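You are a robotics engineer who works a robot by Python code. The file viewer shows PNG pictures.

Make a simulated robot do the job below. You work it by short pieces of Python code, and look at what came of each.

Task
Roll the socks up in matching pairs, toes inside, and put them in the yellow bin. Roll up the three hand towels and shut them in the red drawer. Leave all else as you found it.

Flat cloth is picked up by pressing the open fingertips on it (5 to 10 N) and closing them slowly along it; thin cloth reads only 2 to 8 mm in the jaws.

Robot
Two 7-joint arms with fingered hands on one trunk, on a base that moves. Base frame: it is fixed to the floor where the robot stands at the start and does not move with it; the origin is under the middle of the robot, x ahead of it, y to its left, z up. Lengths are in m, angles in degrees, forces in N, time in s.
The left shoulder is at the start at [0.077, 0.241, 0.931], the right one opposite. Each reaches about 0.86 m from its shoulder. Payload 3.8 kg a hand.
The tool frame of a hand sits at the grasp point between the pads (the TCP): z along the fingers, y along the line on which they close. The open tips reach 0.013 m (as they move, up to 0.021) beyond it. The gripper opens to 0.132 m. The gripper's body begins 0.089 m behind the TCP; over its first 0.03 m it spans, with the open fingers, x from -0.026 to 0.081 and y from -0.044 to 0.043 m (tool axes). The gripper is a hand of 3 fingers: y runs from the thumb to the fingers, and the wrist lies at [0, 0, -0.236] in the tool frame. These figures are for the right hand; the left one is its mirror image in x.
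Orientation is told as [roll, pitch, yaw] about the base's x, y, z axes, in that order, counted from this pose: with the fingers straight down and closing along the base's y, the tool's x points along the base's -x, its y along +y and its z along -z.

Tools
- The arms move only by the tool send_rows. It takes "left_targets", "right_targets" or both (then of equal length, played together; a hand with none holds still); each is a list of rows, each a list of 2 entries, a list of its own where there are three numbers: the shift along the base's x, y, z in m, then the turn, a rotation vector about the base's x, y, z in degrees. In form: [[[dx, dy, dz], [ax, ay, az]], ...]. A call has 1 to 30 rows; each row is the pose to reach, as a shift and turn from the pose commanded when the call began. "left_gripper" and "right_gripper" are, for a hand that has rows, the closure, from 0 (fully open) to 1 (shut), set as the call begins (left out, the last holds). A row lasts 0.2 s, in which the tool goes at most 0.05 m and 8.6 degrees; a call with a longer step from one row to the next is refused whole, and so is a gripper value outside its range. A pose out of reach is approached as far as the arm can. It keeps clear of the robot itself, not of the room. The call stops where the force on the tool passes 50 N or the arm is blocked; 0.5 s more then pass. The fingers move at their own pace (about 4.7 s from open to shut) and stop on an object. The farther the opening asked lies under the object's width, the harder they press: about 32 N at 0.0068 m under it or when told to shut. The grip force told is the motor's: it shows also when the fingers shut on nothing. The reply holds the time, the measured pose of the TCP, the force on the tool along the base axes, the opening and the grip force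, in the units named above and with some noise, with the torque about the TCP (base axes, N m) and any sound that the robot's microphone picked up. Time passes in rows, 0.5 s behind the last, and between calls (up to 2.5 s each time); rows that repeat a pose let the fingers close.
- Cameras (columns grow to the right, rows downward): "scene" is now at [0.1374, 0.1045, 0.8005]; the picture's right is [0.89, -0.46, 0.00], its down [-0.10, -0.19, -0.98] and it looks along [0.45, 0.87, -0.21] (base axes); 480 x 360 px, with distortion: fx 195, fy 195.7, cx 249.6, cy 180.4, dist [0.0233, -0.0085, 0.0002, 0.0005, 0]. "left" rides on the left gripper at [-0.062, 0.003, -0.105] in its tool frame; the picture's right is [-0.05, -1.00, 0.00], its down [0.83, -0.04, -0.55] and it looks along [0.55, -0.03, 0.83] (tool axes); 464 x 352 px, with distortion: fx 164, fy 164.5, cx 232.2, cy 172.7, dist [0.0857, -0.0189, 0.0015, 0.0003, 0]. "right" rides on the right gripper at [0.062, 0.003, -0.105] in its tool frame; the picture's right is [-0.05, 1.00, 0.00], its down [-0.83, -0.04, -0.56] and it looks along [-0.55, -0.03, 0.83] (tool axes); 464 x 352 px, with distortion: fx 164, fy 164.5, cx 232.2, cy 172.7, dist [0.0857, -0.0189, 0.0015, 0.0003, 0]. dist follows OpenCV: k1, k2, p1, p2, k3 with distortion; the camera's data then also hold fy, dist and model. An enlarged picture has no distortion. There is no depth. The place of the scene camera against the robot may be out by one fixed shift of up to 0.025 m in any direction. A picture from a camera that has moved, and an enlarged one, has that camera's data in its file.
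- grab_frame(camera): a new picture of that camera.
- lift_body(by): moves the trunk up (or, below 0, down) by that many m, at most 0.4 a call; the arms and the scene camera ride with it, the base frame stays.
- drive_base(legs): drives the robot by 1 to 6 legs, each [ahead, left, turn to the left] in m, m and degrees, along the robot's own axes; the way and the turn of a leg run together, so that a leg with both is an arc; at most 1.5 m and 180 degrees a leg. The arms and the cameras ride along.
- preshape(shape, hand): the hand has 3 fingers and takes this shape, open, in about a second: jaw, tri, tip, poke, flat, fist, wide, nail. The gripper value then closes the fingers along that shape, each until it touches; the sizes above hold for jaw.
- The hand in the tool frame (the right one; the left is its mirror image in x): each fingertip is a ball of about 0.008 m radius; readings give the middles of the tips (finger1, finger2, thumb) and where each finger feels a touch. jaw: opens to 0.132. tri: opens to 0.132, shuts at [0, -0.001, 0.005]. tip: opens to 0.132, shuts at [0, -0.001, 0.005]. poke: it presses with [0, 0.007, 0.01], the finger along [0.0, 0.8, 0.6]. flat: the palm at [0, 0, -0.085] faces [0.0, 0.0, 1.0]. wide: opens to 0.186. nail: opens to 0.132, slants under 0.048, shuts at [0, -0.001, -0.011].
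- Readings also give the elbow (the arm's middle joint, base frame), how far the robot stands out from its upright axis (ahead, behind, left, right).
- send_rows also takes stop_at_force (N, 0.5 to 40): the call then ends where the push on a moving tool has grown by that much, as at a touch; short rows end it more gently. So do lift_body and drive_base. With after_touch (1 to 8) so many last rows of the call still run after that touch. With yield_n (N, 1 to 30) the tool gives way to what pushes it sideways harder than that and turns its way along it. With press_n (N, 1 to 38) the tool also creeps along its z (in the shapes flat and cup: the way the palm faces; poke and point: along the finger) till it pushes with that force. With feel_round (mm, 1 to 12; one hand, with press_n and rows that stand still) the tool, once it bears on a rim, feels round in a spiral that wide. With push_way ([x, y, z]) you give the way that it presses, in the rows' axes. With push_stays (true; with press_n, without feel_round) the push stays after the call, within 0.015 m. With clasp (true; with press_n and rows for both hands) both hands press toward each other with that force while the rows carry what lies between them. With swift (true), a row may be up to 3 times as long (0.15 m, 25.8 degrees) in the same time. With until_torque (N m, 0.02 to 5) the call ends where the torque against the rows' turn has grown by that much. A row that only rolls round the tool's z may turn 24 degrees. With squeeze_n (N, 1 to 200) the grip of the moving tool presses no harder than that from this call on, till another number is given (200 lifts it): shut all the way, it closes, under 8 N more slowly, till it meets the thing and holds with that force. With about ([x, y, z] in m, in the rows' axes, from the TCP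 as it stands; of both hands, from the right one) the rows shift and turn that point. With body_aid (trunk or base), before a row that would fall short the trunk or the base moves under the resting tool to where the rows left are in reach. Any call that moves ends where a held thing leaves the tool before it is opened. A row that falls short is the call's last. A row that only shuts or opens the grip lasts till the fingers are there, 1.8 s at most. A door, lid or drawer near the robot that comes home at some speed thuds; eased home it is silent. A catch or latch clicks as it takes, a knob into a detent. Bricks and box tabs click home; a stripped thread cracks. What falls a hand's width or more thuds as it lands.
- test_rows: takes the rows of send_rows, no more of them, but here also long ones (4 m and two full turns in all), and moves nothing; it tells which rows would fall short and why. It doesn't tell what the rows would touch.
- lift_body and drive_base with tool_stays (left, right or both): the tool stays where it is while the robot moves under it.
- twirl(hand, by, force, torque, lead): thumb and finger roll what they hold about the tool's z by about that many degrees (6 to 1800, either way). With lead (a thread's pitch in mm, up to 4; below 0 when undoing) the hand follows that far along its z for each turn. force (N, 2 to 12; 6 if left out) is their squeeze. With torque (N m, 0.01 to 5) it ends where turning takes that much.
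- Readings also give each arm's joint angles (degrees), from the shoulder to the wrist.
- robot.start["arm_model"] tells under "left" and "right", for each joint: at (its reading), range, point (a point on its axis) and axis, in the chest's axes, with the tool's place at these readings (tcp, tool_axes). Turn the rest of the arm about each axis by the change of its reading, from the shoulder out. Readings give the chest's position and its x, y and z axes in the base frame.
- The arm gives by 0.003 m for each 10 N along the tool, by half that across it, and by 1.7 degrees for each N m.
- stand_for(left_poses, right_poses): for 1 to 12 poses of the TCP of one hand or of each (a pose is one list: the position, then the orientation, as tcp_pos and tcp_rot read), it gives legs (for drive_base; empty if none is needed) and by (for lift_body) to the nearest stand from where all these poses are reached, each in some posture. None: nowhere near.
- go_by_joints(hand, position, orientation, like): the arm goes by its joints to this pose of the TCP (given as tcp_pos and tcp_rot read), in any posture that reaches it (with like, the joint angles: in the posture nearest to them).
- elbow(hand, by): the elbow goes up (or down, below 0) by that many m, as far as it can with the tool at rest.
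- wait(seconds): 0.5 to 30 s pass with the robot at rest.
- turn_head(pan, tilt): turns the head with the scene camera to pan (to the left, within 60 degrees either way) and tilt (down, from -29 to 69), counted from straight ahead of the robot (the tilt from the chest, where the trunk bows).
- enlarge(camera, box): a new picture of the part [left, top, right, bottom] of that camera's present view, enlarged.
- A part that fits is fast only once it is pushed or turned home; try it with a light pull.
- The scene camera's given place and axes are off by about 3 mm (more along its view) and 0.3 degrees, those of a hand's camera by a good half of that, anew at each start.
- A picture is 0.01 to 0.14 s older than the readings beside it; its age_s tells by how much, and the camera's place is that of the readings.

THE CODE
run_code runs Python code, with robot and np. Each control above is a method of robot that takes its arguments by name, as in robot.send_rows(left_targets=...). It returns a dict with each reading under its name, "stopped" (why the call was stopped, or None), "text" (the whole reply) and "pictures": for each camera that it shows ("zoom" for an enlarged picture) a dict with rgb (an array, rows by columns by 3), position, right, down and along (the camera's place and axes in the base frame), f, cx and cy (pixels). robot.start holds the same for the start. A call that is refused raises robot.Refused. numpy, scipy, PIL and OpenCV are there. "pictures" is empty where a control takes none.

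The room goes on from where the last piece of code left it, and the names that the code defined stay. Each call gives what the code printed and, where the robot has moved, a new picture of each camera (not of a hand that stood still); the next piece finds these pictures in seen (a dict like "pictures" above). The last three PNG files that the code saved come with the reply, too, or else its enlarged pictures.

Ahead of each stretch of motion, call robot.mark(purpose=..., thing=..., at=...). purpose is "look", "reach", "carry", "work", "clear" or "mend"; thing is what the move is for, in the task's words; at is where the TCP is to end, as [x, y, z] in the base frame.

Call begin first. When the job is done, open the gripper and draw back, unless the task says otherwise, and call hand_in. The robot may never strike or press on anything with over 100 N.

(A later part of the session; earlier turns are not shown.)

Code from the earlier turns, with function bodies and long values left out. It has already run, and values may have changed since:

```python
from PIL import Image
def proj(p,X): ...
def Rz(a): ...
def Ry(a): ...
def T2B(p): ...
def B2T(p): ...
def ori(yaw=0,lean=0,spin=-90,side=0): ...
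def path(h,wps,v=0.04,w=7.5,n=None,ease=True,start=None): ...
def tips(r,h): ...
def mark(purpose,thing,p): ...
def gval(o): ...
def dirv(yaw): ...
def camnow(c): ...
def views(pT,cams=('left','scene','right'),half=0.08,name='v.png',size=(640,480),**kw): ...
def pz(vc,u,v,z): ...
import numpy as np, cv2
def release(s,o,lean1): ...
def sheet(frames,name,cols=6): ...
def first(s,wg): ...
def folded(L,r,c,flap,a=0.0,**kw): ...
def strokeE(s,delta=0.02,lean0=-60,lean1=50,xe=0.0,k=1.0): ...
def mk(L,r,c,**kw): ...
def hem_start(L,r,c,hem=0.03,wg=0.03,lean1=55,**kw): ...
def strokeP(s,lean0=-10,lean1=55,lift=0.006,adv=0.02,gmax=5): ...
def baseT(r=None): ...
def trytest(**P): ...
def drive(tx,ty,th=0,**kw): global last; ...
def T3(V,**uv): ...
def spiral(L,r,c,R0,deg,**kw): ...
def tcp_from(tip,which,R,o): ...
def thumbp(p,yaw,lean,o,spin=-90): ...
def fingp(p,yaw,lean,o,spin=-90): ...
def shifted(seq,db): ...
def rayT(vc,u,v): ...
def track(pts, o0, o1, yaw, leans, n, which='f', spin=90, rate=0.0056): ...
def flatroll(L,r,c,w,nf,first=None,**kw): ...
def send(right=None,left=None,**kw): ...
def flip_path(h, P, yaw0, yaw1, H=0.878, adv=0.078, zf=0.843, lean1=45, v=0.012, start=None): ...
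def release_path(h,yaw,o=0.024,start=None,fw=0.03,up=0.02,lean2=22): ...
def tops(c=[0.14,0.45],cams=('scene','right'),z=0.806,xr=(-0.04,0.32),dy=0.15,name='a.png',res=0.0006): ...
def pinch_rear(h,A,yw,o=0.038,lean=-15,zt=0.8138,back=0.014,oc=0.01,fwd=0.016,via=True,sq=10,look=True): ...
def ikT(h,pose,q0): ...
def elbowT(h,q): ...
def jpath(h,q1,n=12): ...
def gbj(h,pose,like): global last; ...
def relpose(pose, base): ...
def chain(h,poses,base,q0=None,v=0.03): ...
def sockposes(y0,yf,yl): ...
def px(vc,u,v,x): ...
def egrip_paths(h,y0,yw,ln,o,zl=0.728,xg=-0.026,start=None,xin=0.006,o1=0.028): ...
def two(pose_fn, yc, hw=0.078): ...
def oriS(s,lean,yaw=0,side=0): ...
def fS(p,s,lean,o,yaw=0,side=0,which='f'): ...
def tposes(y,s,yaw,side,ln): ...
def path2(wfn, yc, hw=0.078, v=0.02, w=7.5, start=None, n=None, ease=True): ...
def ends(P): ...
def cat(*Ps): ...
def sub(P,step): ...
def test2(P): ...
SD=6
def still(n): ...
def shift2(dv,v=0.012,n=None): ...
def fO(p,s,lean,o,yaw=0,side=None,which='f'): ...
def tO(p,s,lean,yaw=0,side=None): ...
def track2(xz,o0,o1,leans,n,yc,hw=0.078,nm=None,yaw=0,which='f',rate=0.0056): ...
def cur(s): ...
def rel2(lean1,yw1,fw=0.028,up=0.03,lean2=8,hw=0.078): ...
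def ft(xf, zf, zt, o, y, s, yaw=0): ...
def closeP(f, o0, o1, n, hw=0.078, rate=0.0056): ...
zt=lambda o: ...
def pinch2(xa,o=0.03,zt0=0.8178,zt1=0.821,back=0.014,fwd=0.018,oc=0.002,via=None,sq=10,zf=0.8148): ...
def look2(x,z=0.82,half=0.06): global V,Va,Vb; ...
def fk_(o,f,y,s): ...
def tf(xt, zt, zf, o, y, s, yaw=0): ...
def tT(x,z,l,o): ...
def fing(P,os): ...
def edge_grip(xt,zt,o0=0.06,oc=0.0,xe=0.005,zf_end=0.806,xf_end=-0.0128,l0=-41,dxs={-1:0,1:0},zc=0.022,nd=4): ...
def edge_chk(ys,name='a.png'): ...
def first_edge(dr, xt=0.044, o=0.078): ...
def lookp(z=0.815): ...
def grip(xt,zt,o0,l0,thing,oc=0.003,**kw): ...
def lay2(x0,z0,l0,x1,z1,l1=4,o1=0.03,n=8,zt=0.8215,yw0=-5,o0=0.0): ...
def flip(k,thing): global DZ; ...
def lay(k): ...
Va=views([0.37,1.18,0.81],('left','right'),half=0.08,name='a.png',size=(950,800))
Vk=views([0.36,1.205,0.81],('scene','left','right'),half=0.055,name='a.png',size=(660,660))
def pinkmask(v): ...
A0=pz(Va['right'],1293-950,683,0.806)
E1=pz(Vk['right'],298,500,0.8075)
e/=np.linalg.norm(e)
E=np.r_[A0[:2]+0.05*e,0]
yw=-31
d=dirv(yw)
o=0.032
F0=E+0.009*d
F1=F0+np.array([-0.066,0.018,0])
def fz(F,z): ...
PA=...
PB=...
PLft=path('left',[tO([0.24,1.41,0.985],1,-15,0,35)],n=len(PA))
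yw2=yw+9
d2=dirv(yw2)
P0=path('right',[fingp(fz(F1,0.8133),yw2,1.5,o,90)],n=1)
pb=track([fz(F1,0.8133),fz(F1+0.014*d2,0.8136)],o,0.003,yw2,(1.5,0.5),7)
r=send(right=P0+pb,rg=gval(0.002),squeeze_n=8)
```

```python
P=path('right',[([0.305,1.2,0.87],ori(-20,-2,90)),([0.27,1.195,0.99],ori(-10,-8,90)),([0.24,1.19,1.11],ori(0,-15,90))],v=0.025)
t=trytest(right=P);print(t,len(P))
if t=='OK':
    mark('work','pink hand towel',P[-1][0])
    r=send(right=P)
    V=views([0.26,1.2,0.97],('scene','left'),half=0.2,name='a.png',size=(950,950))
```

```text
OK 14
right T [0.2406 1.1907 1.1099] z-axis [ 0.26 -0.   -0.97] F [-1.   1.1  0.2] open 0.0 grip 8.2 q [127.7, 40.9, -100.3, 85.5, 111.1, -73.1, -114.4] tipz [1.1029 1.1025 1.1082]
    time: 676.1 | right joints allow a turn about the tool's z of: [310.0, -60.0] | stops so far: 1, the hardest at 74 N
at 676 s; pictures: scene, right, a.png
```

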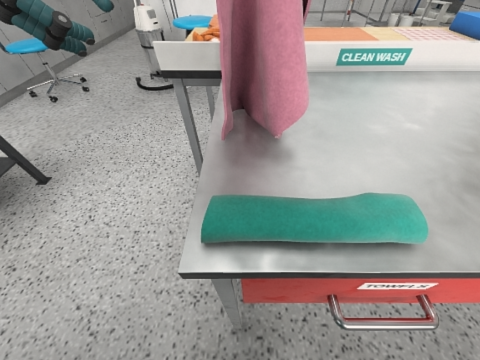

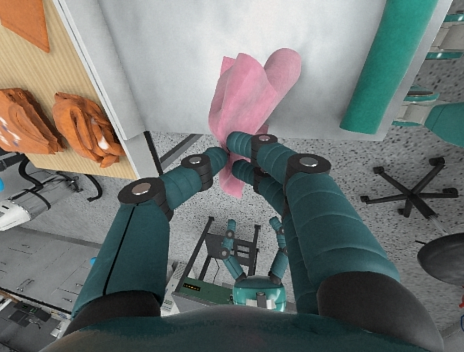

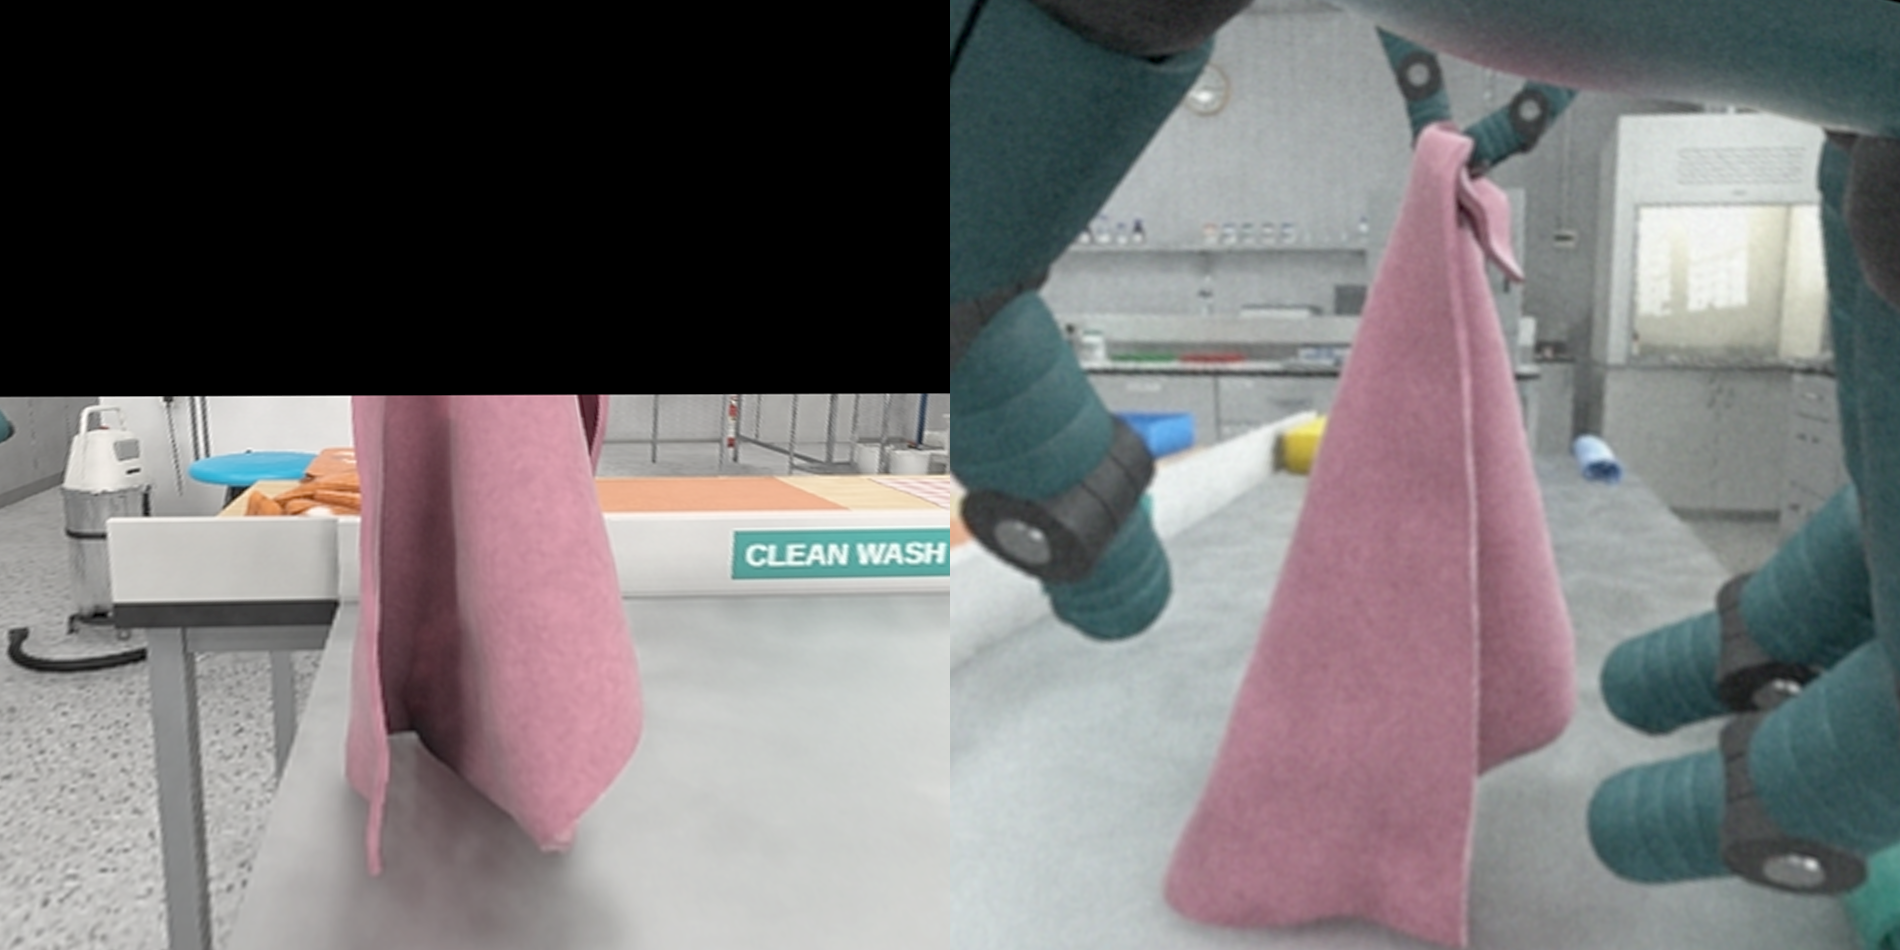

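```python
print(T3(V,scene=(375,873),left=(1465,945)))
Vb=views([0.25,1.22,0.93],('scene','left','right'),half=0.14,name='b.png',size=(660,900))
Va=views([0.24,1.19,1.08],('left','right'),half=0.07,name='a.png',size=(900,800))
for c in V: print(c,B2T(V[c]['position']).round(3))
# edge points: scene gives y for a given z, left gives x
def edgept(us,vs,ul,vl): return T3(V,scene=(us,vs),left=(ul,vl))
for (us,vs,vl,ul) in [(380,400,430,1470),(378,500,540,1473),(378,600,650,1475),(384,700,760,1476)]:
    best=min(((T3(V,scene=(us,vs),left=(ul,v))) for v in range(vl-120,vl+120,4)),key=lambda a:np.max(a[1]));print(best)
```

```text
(array([0.2417, 1.2477, 0.7929]), [0.0057, 0.0057])
scene [-0.067  1.218  1.027]
left [0.227 1.521 1.033]
(array([0.2397, 1.2378, 1.0033]), [0.0, 0.0])
(array([0.2381, 1.2394, 0.9642]), [0.0001, 0.0001])
(array([0.2367, 1.2399, 0.9241]), [0.0004, 0.0004])
(array([0.236 , 1.2384, 0.8816]), [0.0002, 0.0002])
at 680 s; pictures: b.png, a.png
```

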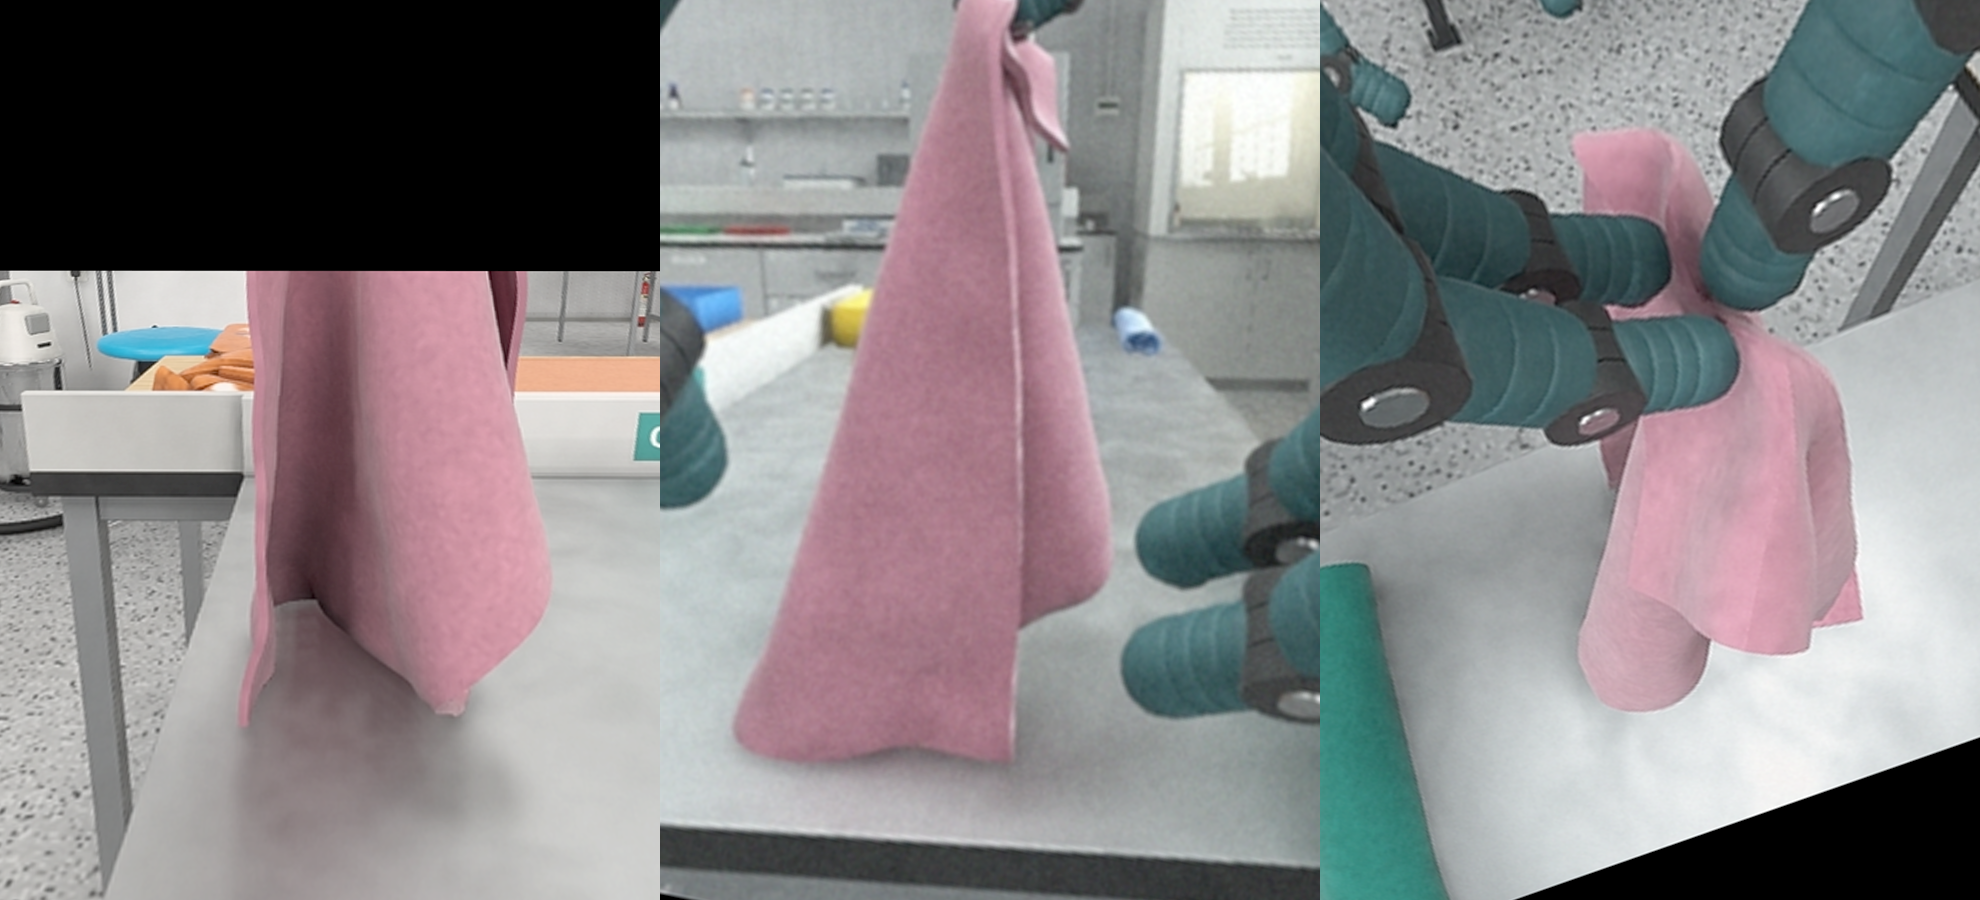

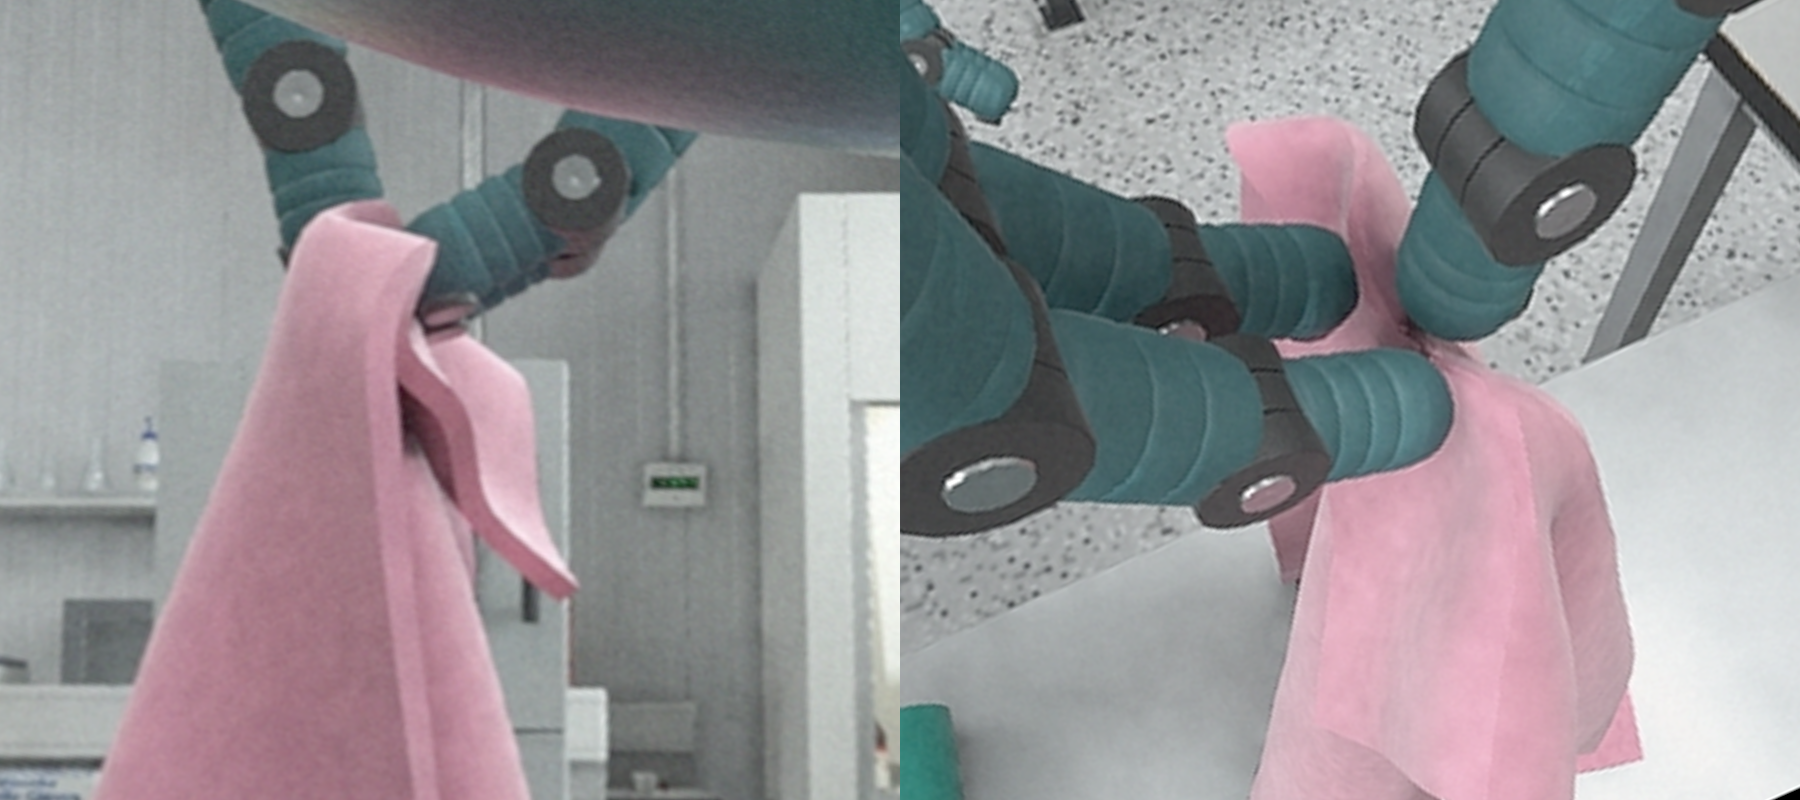

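```python
print('B',T3(Vb,scene=(245,727),left=(1012,762)))
print('A',T3(Va,left=(575,590),right=(1318,730)))
print('top',T3(Va,left=(432,243),right=(1228,128)))
print('Acheck',T3(Vb,left=(1066,150),right=(1632,585)))
Vc=views([0.27,1.16,0.92],('scene','right'),half=0.13,name='a.png',size=(950,950))
Image.fromarray(camnow('right')['rgb']).resize((1392,1056),Image.LANCZOS).save('b.png')
```

```text
B (array([0.2374, 1.2586, 0.8015]), [0.0003, 0.0003])
A (array([0.2183, 1.1513, 1.0525]), [0.0019, 0.0019])
top (array([0.2402, 1.2367, 1.0946]), [0.0004, 0.0004])
Acheck (array([0.2189, 1.1525, 1.0517]), [0.0017, 0.0017])
at 681 s; pictures: a.png, b.png
```

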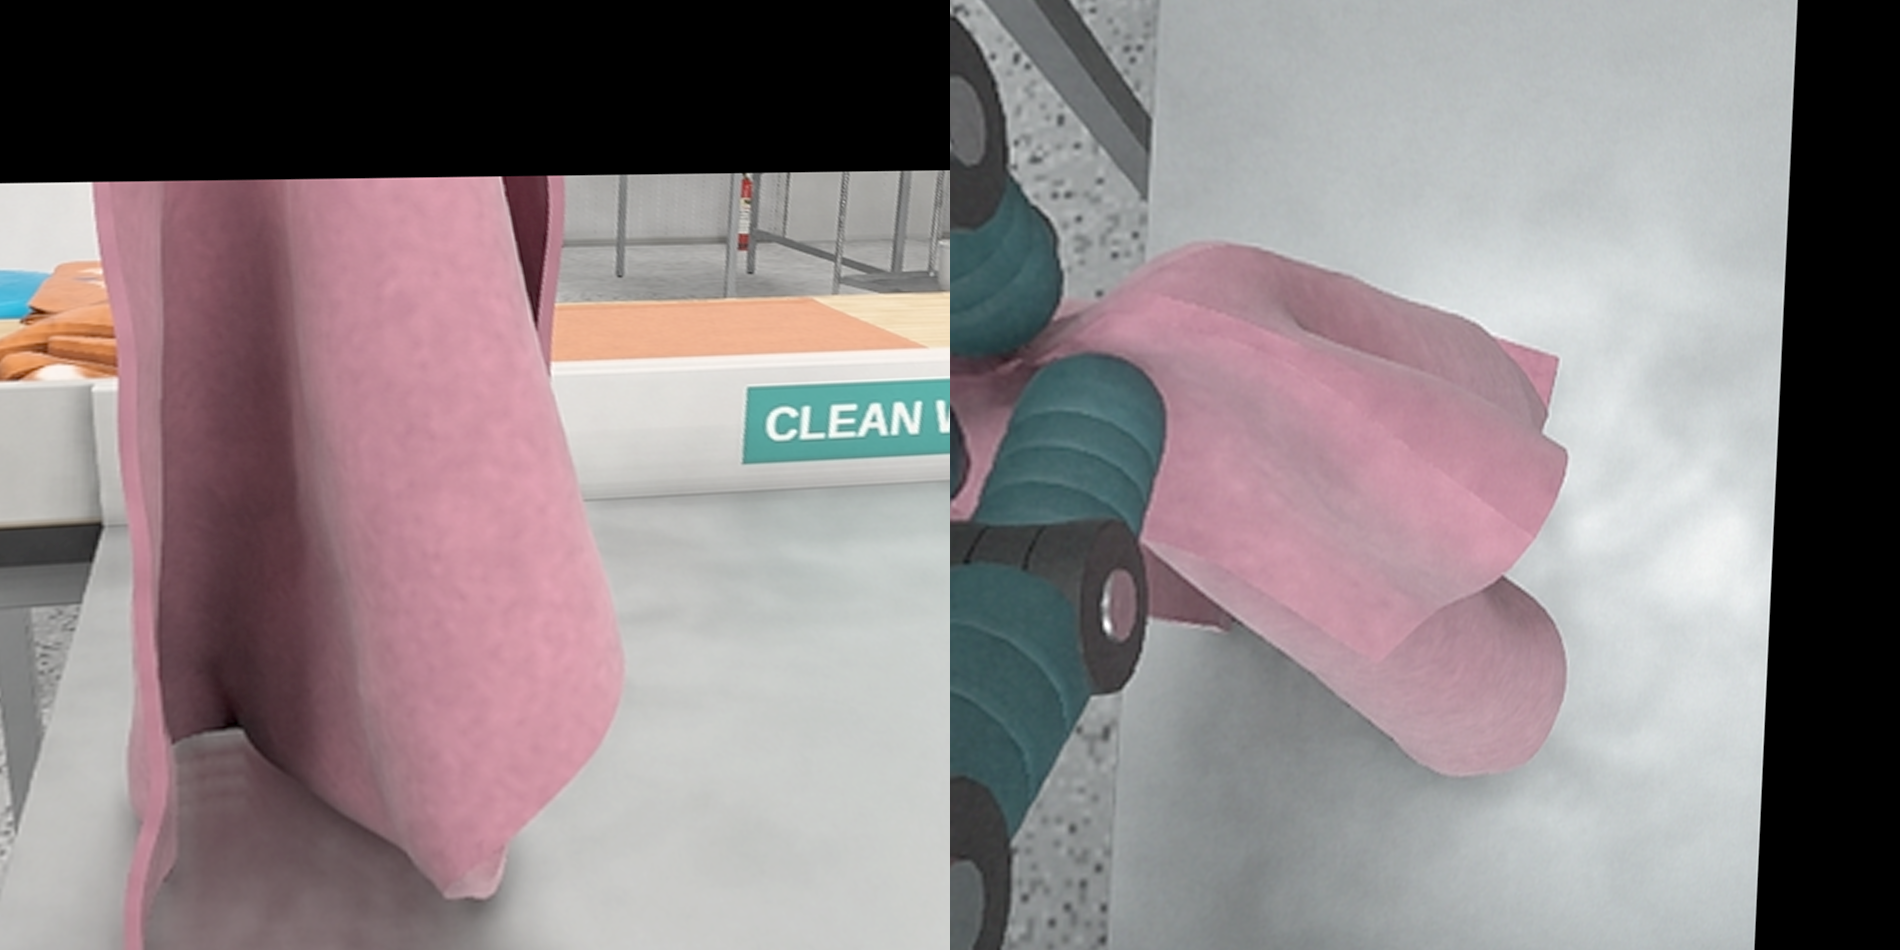

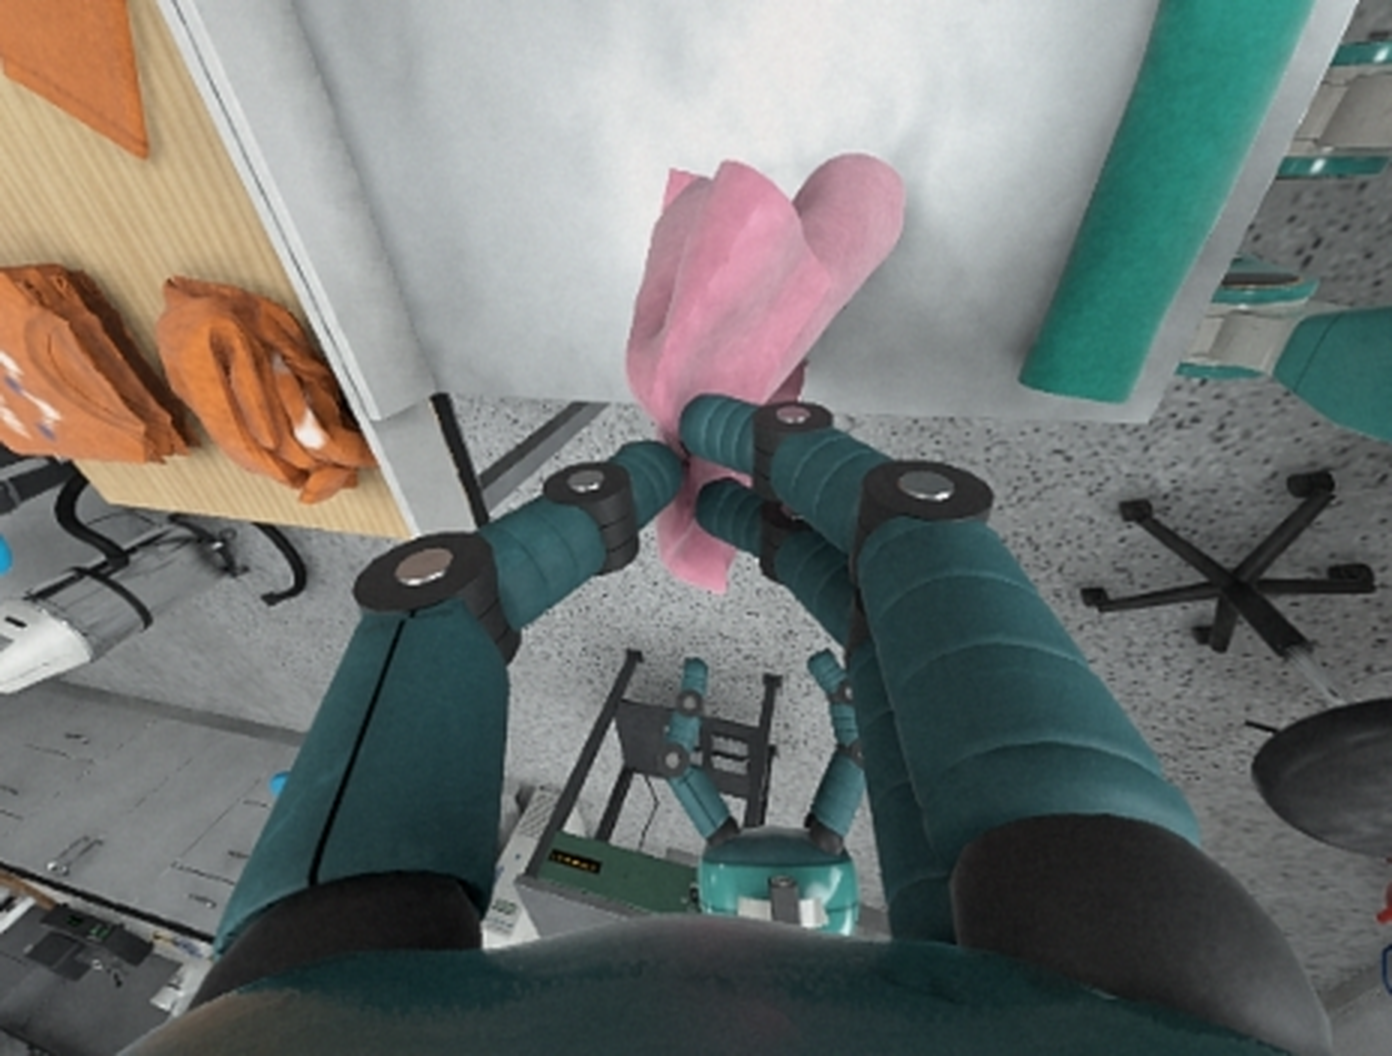

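```python
for z in (0.80,0.82,0.84,0.86,0.88,0.9,0.93,0.96):
    X=pz(Vc['right'],1558-950,358,z);X=np.r_[X[:2],z]
    print(X,np.round(proj(Vc['scene'],T2B(X)),0),np.round(proj(Vb['left'],T2B(X)),0))
print(pz(Vc['scene'],470,897,0.8005))
# the short edge's course: right camera outline against the scene's line
for uv in [(1378,660),(1440,607),(1503,578),(1540,530),(1567,460),(1543,432)]:
    print(uv,[np.r_[pz(Vc['right'],uv[0]-950,uv[1],z)[:2],z].round(3).tolist() for z in (1.05,1.02)])
print(B2T(Vc['right']['position']))
```

```text
[0.3395 1.1206 0.8   ] [551. 734.] [197. 595.]
[0.3333 1.121  0.82  ] [555. 691.] [205. 567.]
[0.3271 1.1214 0.84  ] [559. 645.] [213. 537.]
[0.3208 1.1218 0.86  ] [564. 598.] [222. 507.]
[0.3146 1.1223 0.88  ] [568. 547.] [231. 475.]
[0.3084 1.1227 0.9   ] [573. 494.] [240. 443.]
[0.299  1.1233 0.93  ] [581. 408.] [255. 391.]
[0.2897 1.1239 0.96  ] [589. 313.] [270. 338.]
[0.2491 1.165  0.8005]
(1378, 660) [[0.216, 1.153, 1.05], [0.217, 1.158, 1.02]]
(1440, 607) [[0.224, 1.144, 1.05], [0.226, 1.147, 1.02]]
(1503, 578) [[0.228, 1.135, 1.05], [0.231, 1.136, 1.02]]
(1540, 530) [[0.235, 1.129, 1.05], [0.24, 1.129, 1.02]]
(1567, 460) [[0.246, 1.125, 1.05], [0.252, 1.124, 1.02]]
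(1543, 432) [[0.25, 1.128, 1.05], [0.257, 1.128, 1.02]]
[0.21170573 1.12913493 1.2102    ]
at 681 s; pictures: none, as the robot has not moved
```

```python
Rr=Ry(-15)@ori(-105,0,90)
P=path('right',[([0.245,1.19,1.15],Ry(-15)@ori(-25,0,90)),([0.255,1.19,1.18],Rr)],v=0.02,w=8.2)
PL=path('left',[tO([0.18,1.36,1.0],1,-12,0,50)],n=len(P))
t=trytest(right=P,left=PL);print(t,len(P))
if t=='OK':
    mark('work','pink hand towel',P[-1][0])
    r=send(right=P,left=PL,lg=gval(0.05))
    mark('look','pink hand towel',P[-1][0])
    last=robot.turn_head(pan=0,tilt=30)
    V=views([0.22,1.19,1.0],('scene','left'),half=0.22,name='a.png',size=(950,1000))
```

```text
OK 14
right T [0.2558 1.1898 1.18  ] z-axis [ 0.26  0.   -0.97] F [-1.2  0.6 -0.4] open 0.0 grip 8.1 q [138.9, 37.6, -111.5, 74.4, 126.7, -73.5, -21.6] tipz [1.1714 1.1791 1.1758]
left T [0.1841 1.3607 0.9978] z-axis [ 0.13 -0.77 -0.63] F [ 0.3  0.2 -0.6] open 0.0497 grip 0.0 q [69.6, 78.4, -66.2, 107.8, 129.8, -42.9, -161.4] tipz [0.9783 0.997  1.0023]
    time: 684.0 | left joints allow a turn about the tool's z of: [20.0, -360.0] | right joints allow a turn about the tool's z of: [210.0, -150.0] | stops so far: 1, the hardest at 74 N
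at 686 s; pictures: scene, right, left, a.png
```

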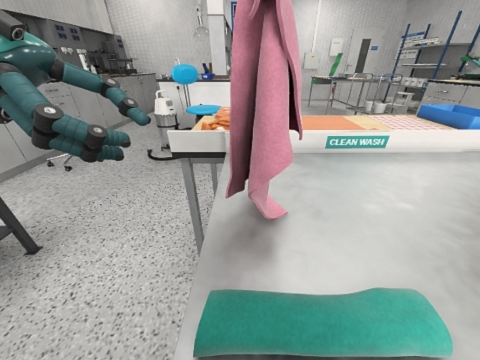

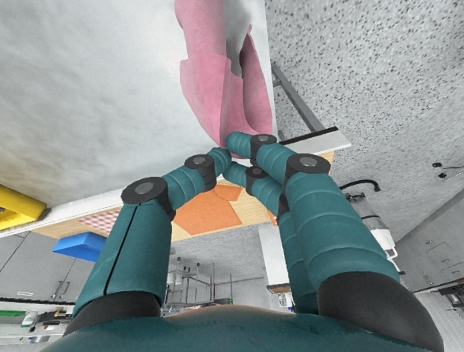

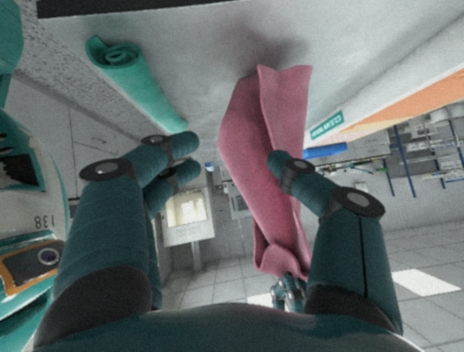

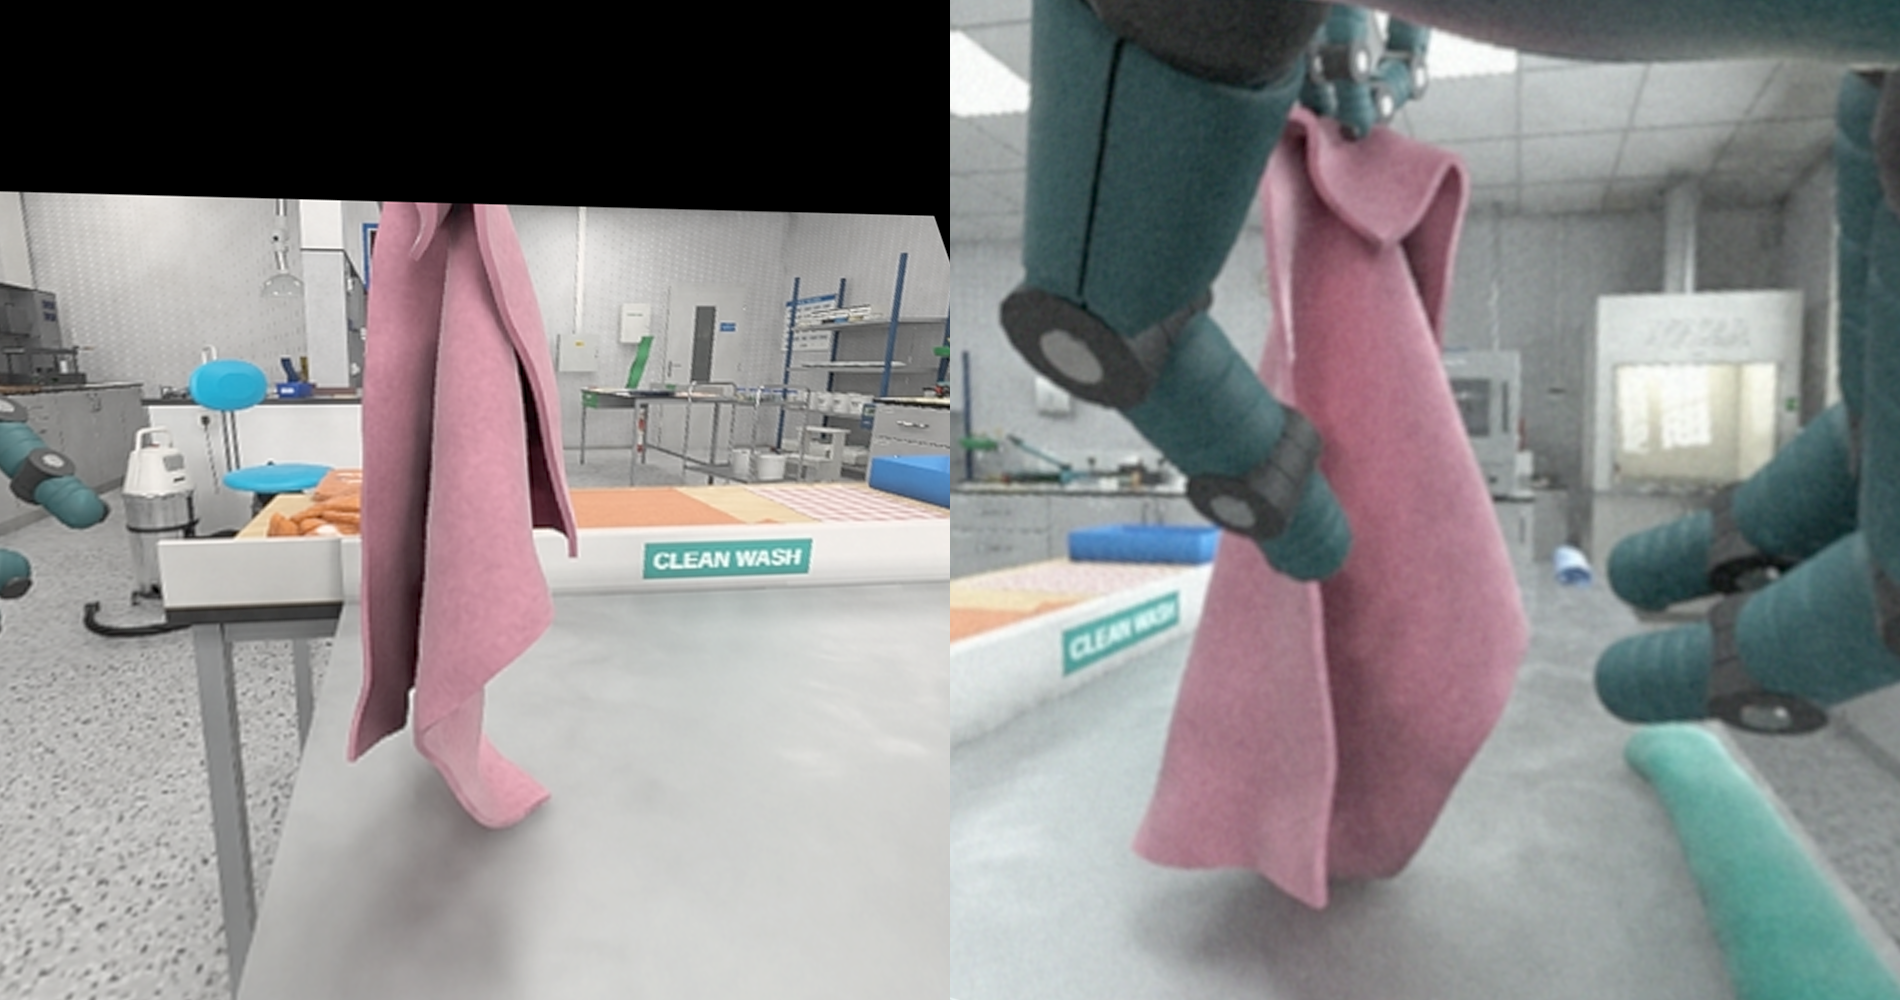

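```python
print('B',T3(V,scene=(353,760),left=(1322,908)))
print('A',T3(V,scene=(415,258),left=(1385,243)))
print('fold',T3(V,scene=(553,615),left=(1527,640)))
for x in (0.2,0.25,0.3): print('C',px(V['scene'],575,553,x))
print('D',pz(V['scene'],548,797,0.803),pz(V['scene'],495,826,0.801))
Va=views([0.24,1.14,0.98],('right',),half=0.16,name='a.png',size=(1000,1000))
for z,l in ((1.24,-15),(1.25,-25),(1.27,-30)):
    print(z,l,trytest(right=path('right',[([0.265,1.19,z],Ry(l)@ori(-105,0,90))])))
print(last['right_elbow'] if 'right_elbow' in last else [k for k in last])
```

```text
B (array([0.2504, 1.2551, 0.8466]), [0.0001, 0.0001])
A (array([0.2331, 1.2155, 1.1078]), [0.0007, 0.0007])
fold (array([0.1775, 1.1646, 0.9439]), [0.0153, 0.0153])
C [0.2        1.14727689 0.97925566]
C [0.25       1.13329631 0.96307443]
C [0.3        1.11931573 0.9468932 ]
D [0.2635 1.1407 0.803 ] [0.2454 1.1758 0.801 ]
1.24 -15 OK
1.25 -25 OK
1.27 -30 OK
[0.2559, 0.7291, 1.422]
at 687 s; pictures: scene, a.png
```

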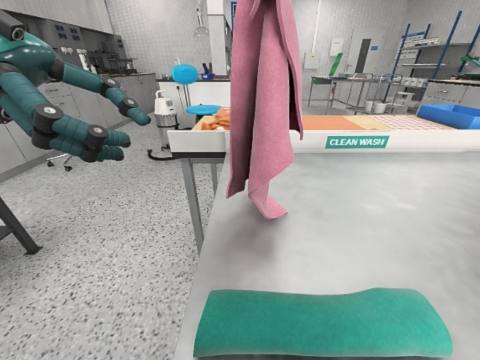

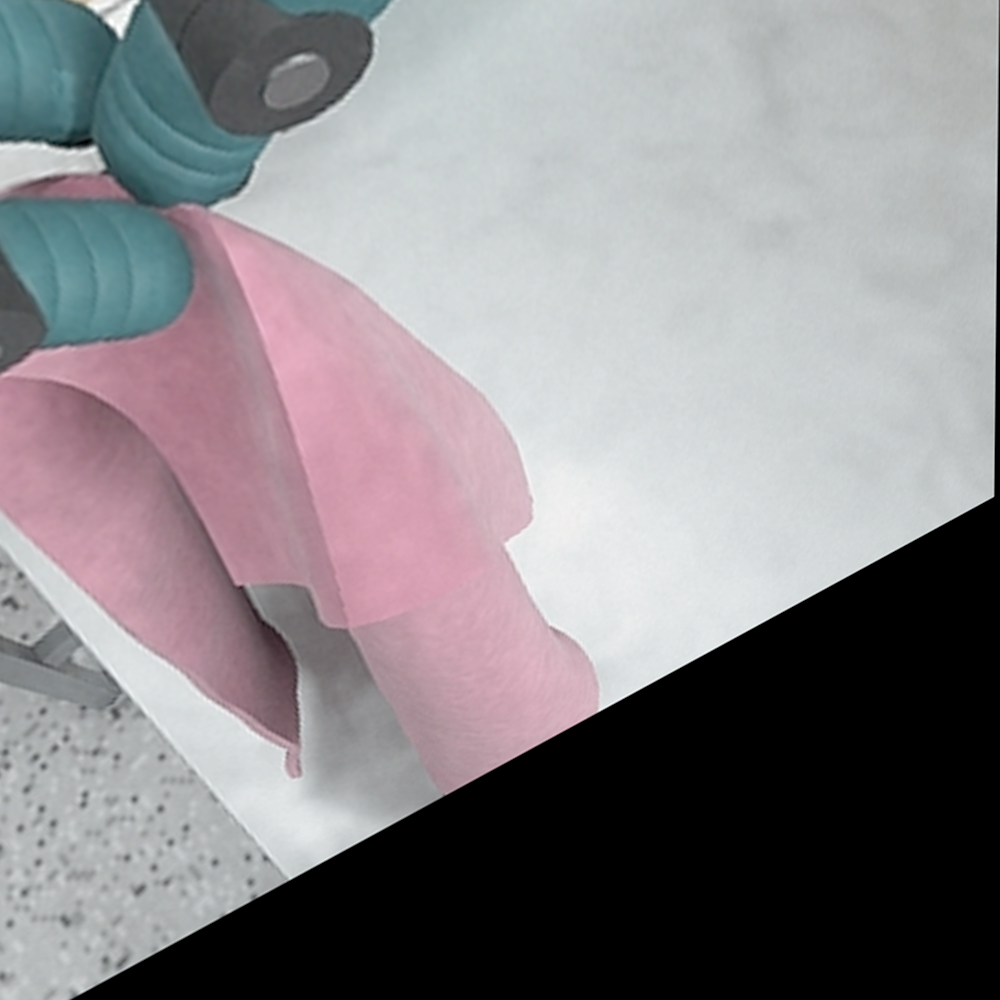

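```python
P=path('right',[([0.265,1.19,1.252],Ry(-20)@ori(-125,0,90))],v=0.018)
PL=path('left',[tO([0.175,1.35,1.07],1,-12,0,55)],n=len(P))
t=trytest(right=P,left=PL);print(t,len(P))
if t=='OK':
    mark('work','pink hand towel',P[-1][0])
    r=send(right=P,left=PL)
    V=views([0.23,1.19,1.03],('scene','left'),half=0.22,name='a.png',size=(950,1000))
```

```text
OK 6
right T [0.2653 1.1903 1.2517] z-axis [ 0.34 -0.   -0.94] F [-0.9  0.8  0. ] open 0.0 grip 7.8 q [145.0, 36.0, -113.5, 66.5, 129.5, -77.6, -6.6] tipz [1.2434 1.2511 1.2465]
left T [0.1789 1.3502 1.0687] z-axis [ 0.12 -0.82 -0.56] F [ 0.3  0.3 -0.9] open 0.0497 grip 0.1 q [67.0, 79.0, -53.4, 108.6, 132.9, -49.0, -157.2] tipz [1.0488 1.0688 1.0735]
    time: 688.4 | left joints allow a turn about the tool's z of: [20.0, -350.0] | right joints allow a turn about the tool's z of: [190.0, -170.0] | stops so far: 1, the hardest at 74 N
at 689 s; pictures: scene, right, left, a.png
```

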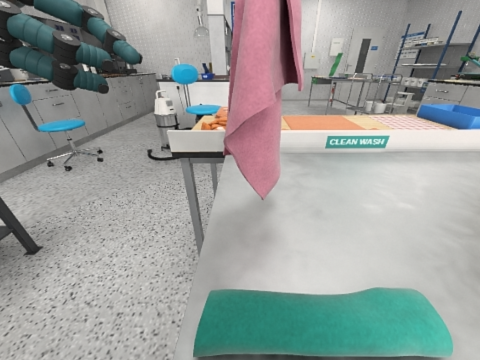

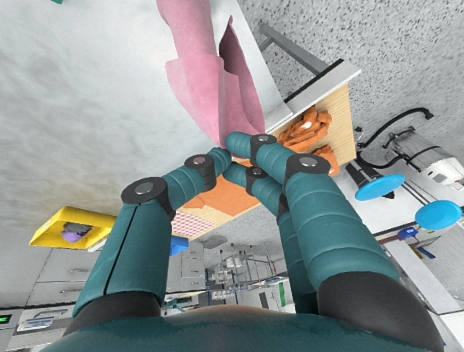

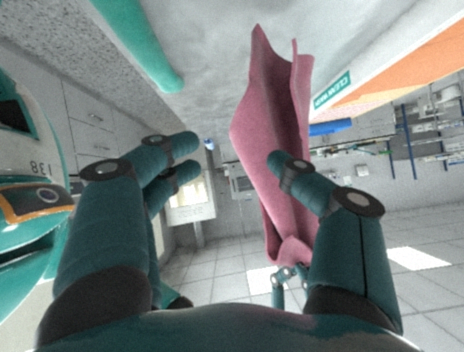

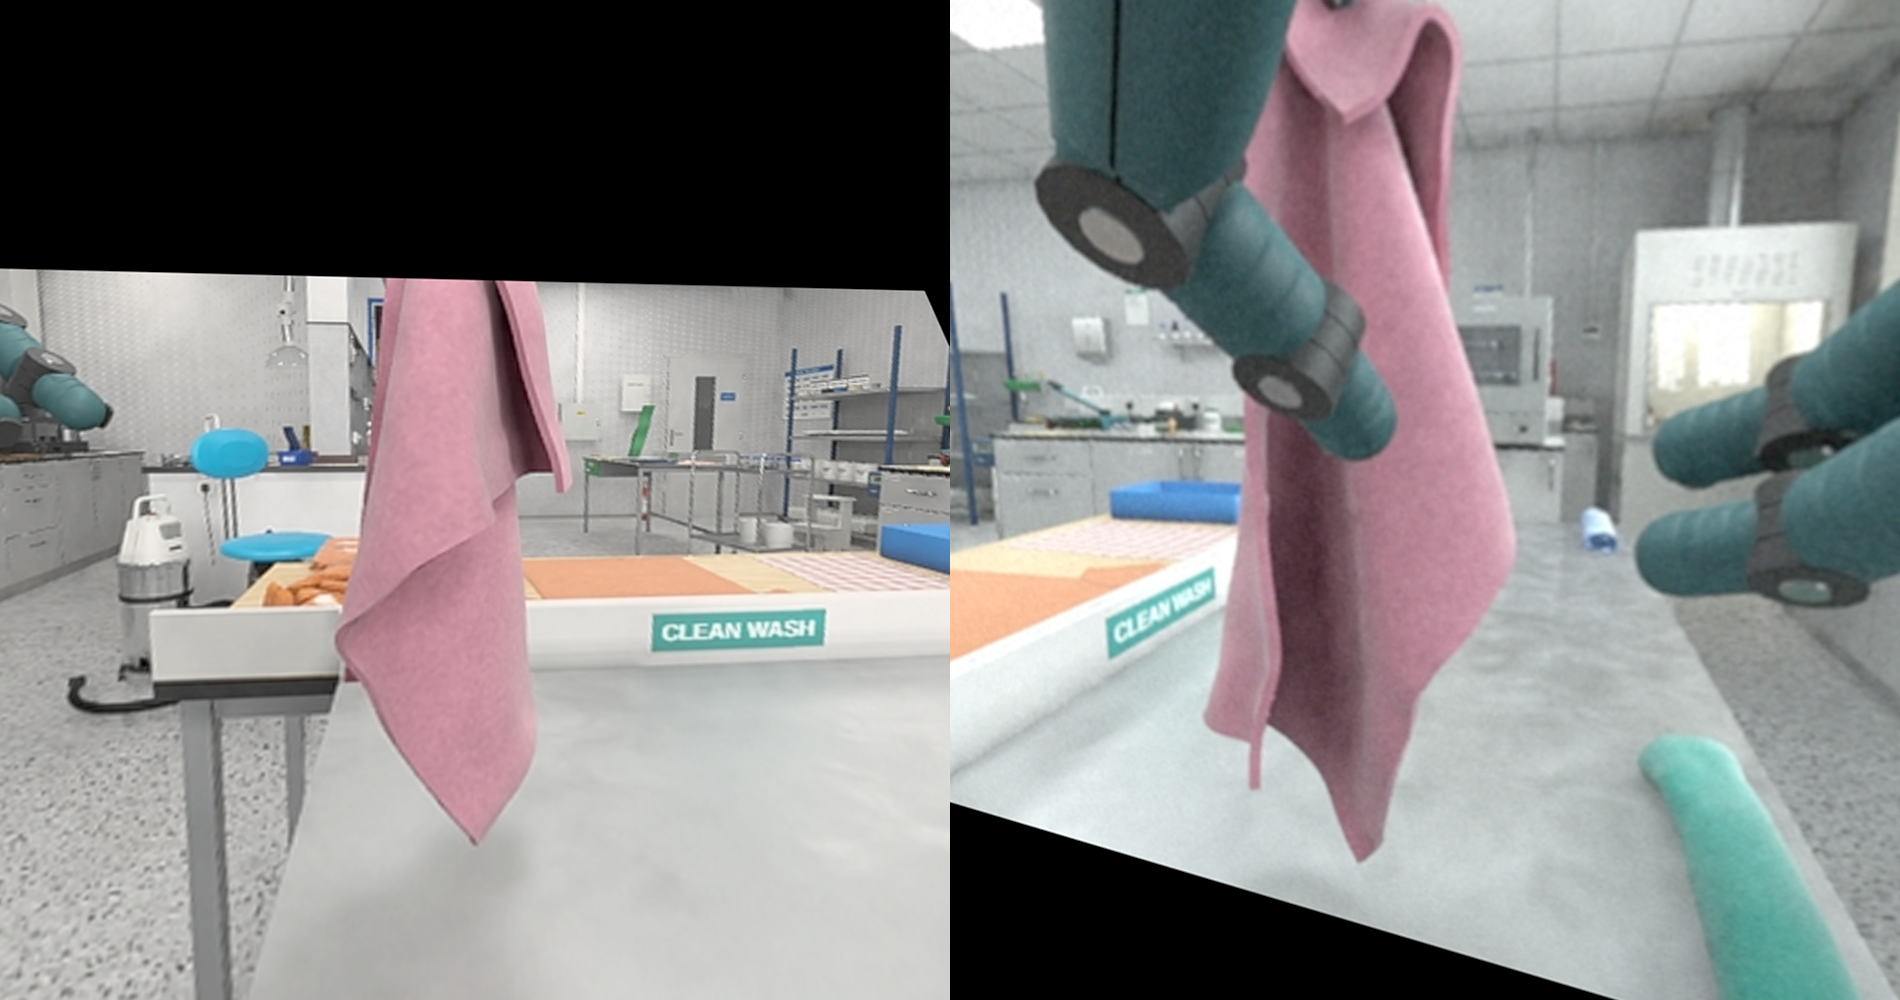

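```python
P=path('right',[([0.27,1.19,1.252],Ry(-20)@ori(-197,0,90))],v=0.018,w=8)
def LO(yaw,side,lean=0): return Rz(yaw)@oriS(1,lean,0,side)
print(LO(25,58)[:,2].round(2),LO(25,58)[:,1].round(2))
PL=path('left',[([0.15,1.32,1.115],LO(22,58))],n=len(P))
t=trytest(right=P,left=PL);print(t,len(P))
if t=='OK':
    mark('reach','pink hand towel',[0.21,1.2,1.09])
    r=send(right=P,left=PL,lg=gval(0.04))
    V=views([0.22,1.2,1.08],('scene','left'),half=0.13,name='a.png',size=(950,1000))
```

```text
[ 0.36 -0.77 -0.53] [-0.91 -0.42 -0.  ]
OK 10
right T [0.2704 1.1902 1.2528] z-axis [ 0.34  0.   -0.94] F [-1.1  0.9  0.1] open 0.0 grip 8.3 q [146.6, 34.7, -117.7, 64.8, 133.6, -76.1, 62.8] tipz [1.2497 1.2475 1.2464]
left T [0.1501 1.3204 1.1153] z-axis [ 0.31 -0.79 -0.53] F [ 0.5  0.2 -0.7] open 0.0396 grip 0.1 q [78.0, 87.9, -60.8, 126.7, 117.6, -31.3, -110.3] tipz [1.1019 1.1227 1.1126]
    time: 693.1 | left joints allow a turn about the tool's z of: [70.0, -320.0] | right joints allow a turn about the tool's z of: [120.0, -240.0] | stops so far: 1, the hardest at 74 N
at 693 s; pictures: scene, right, left, a.png
```

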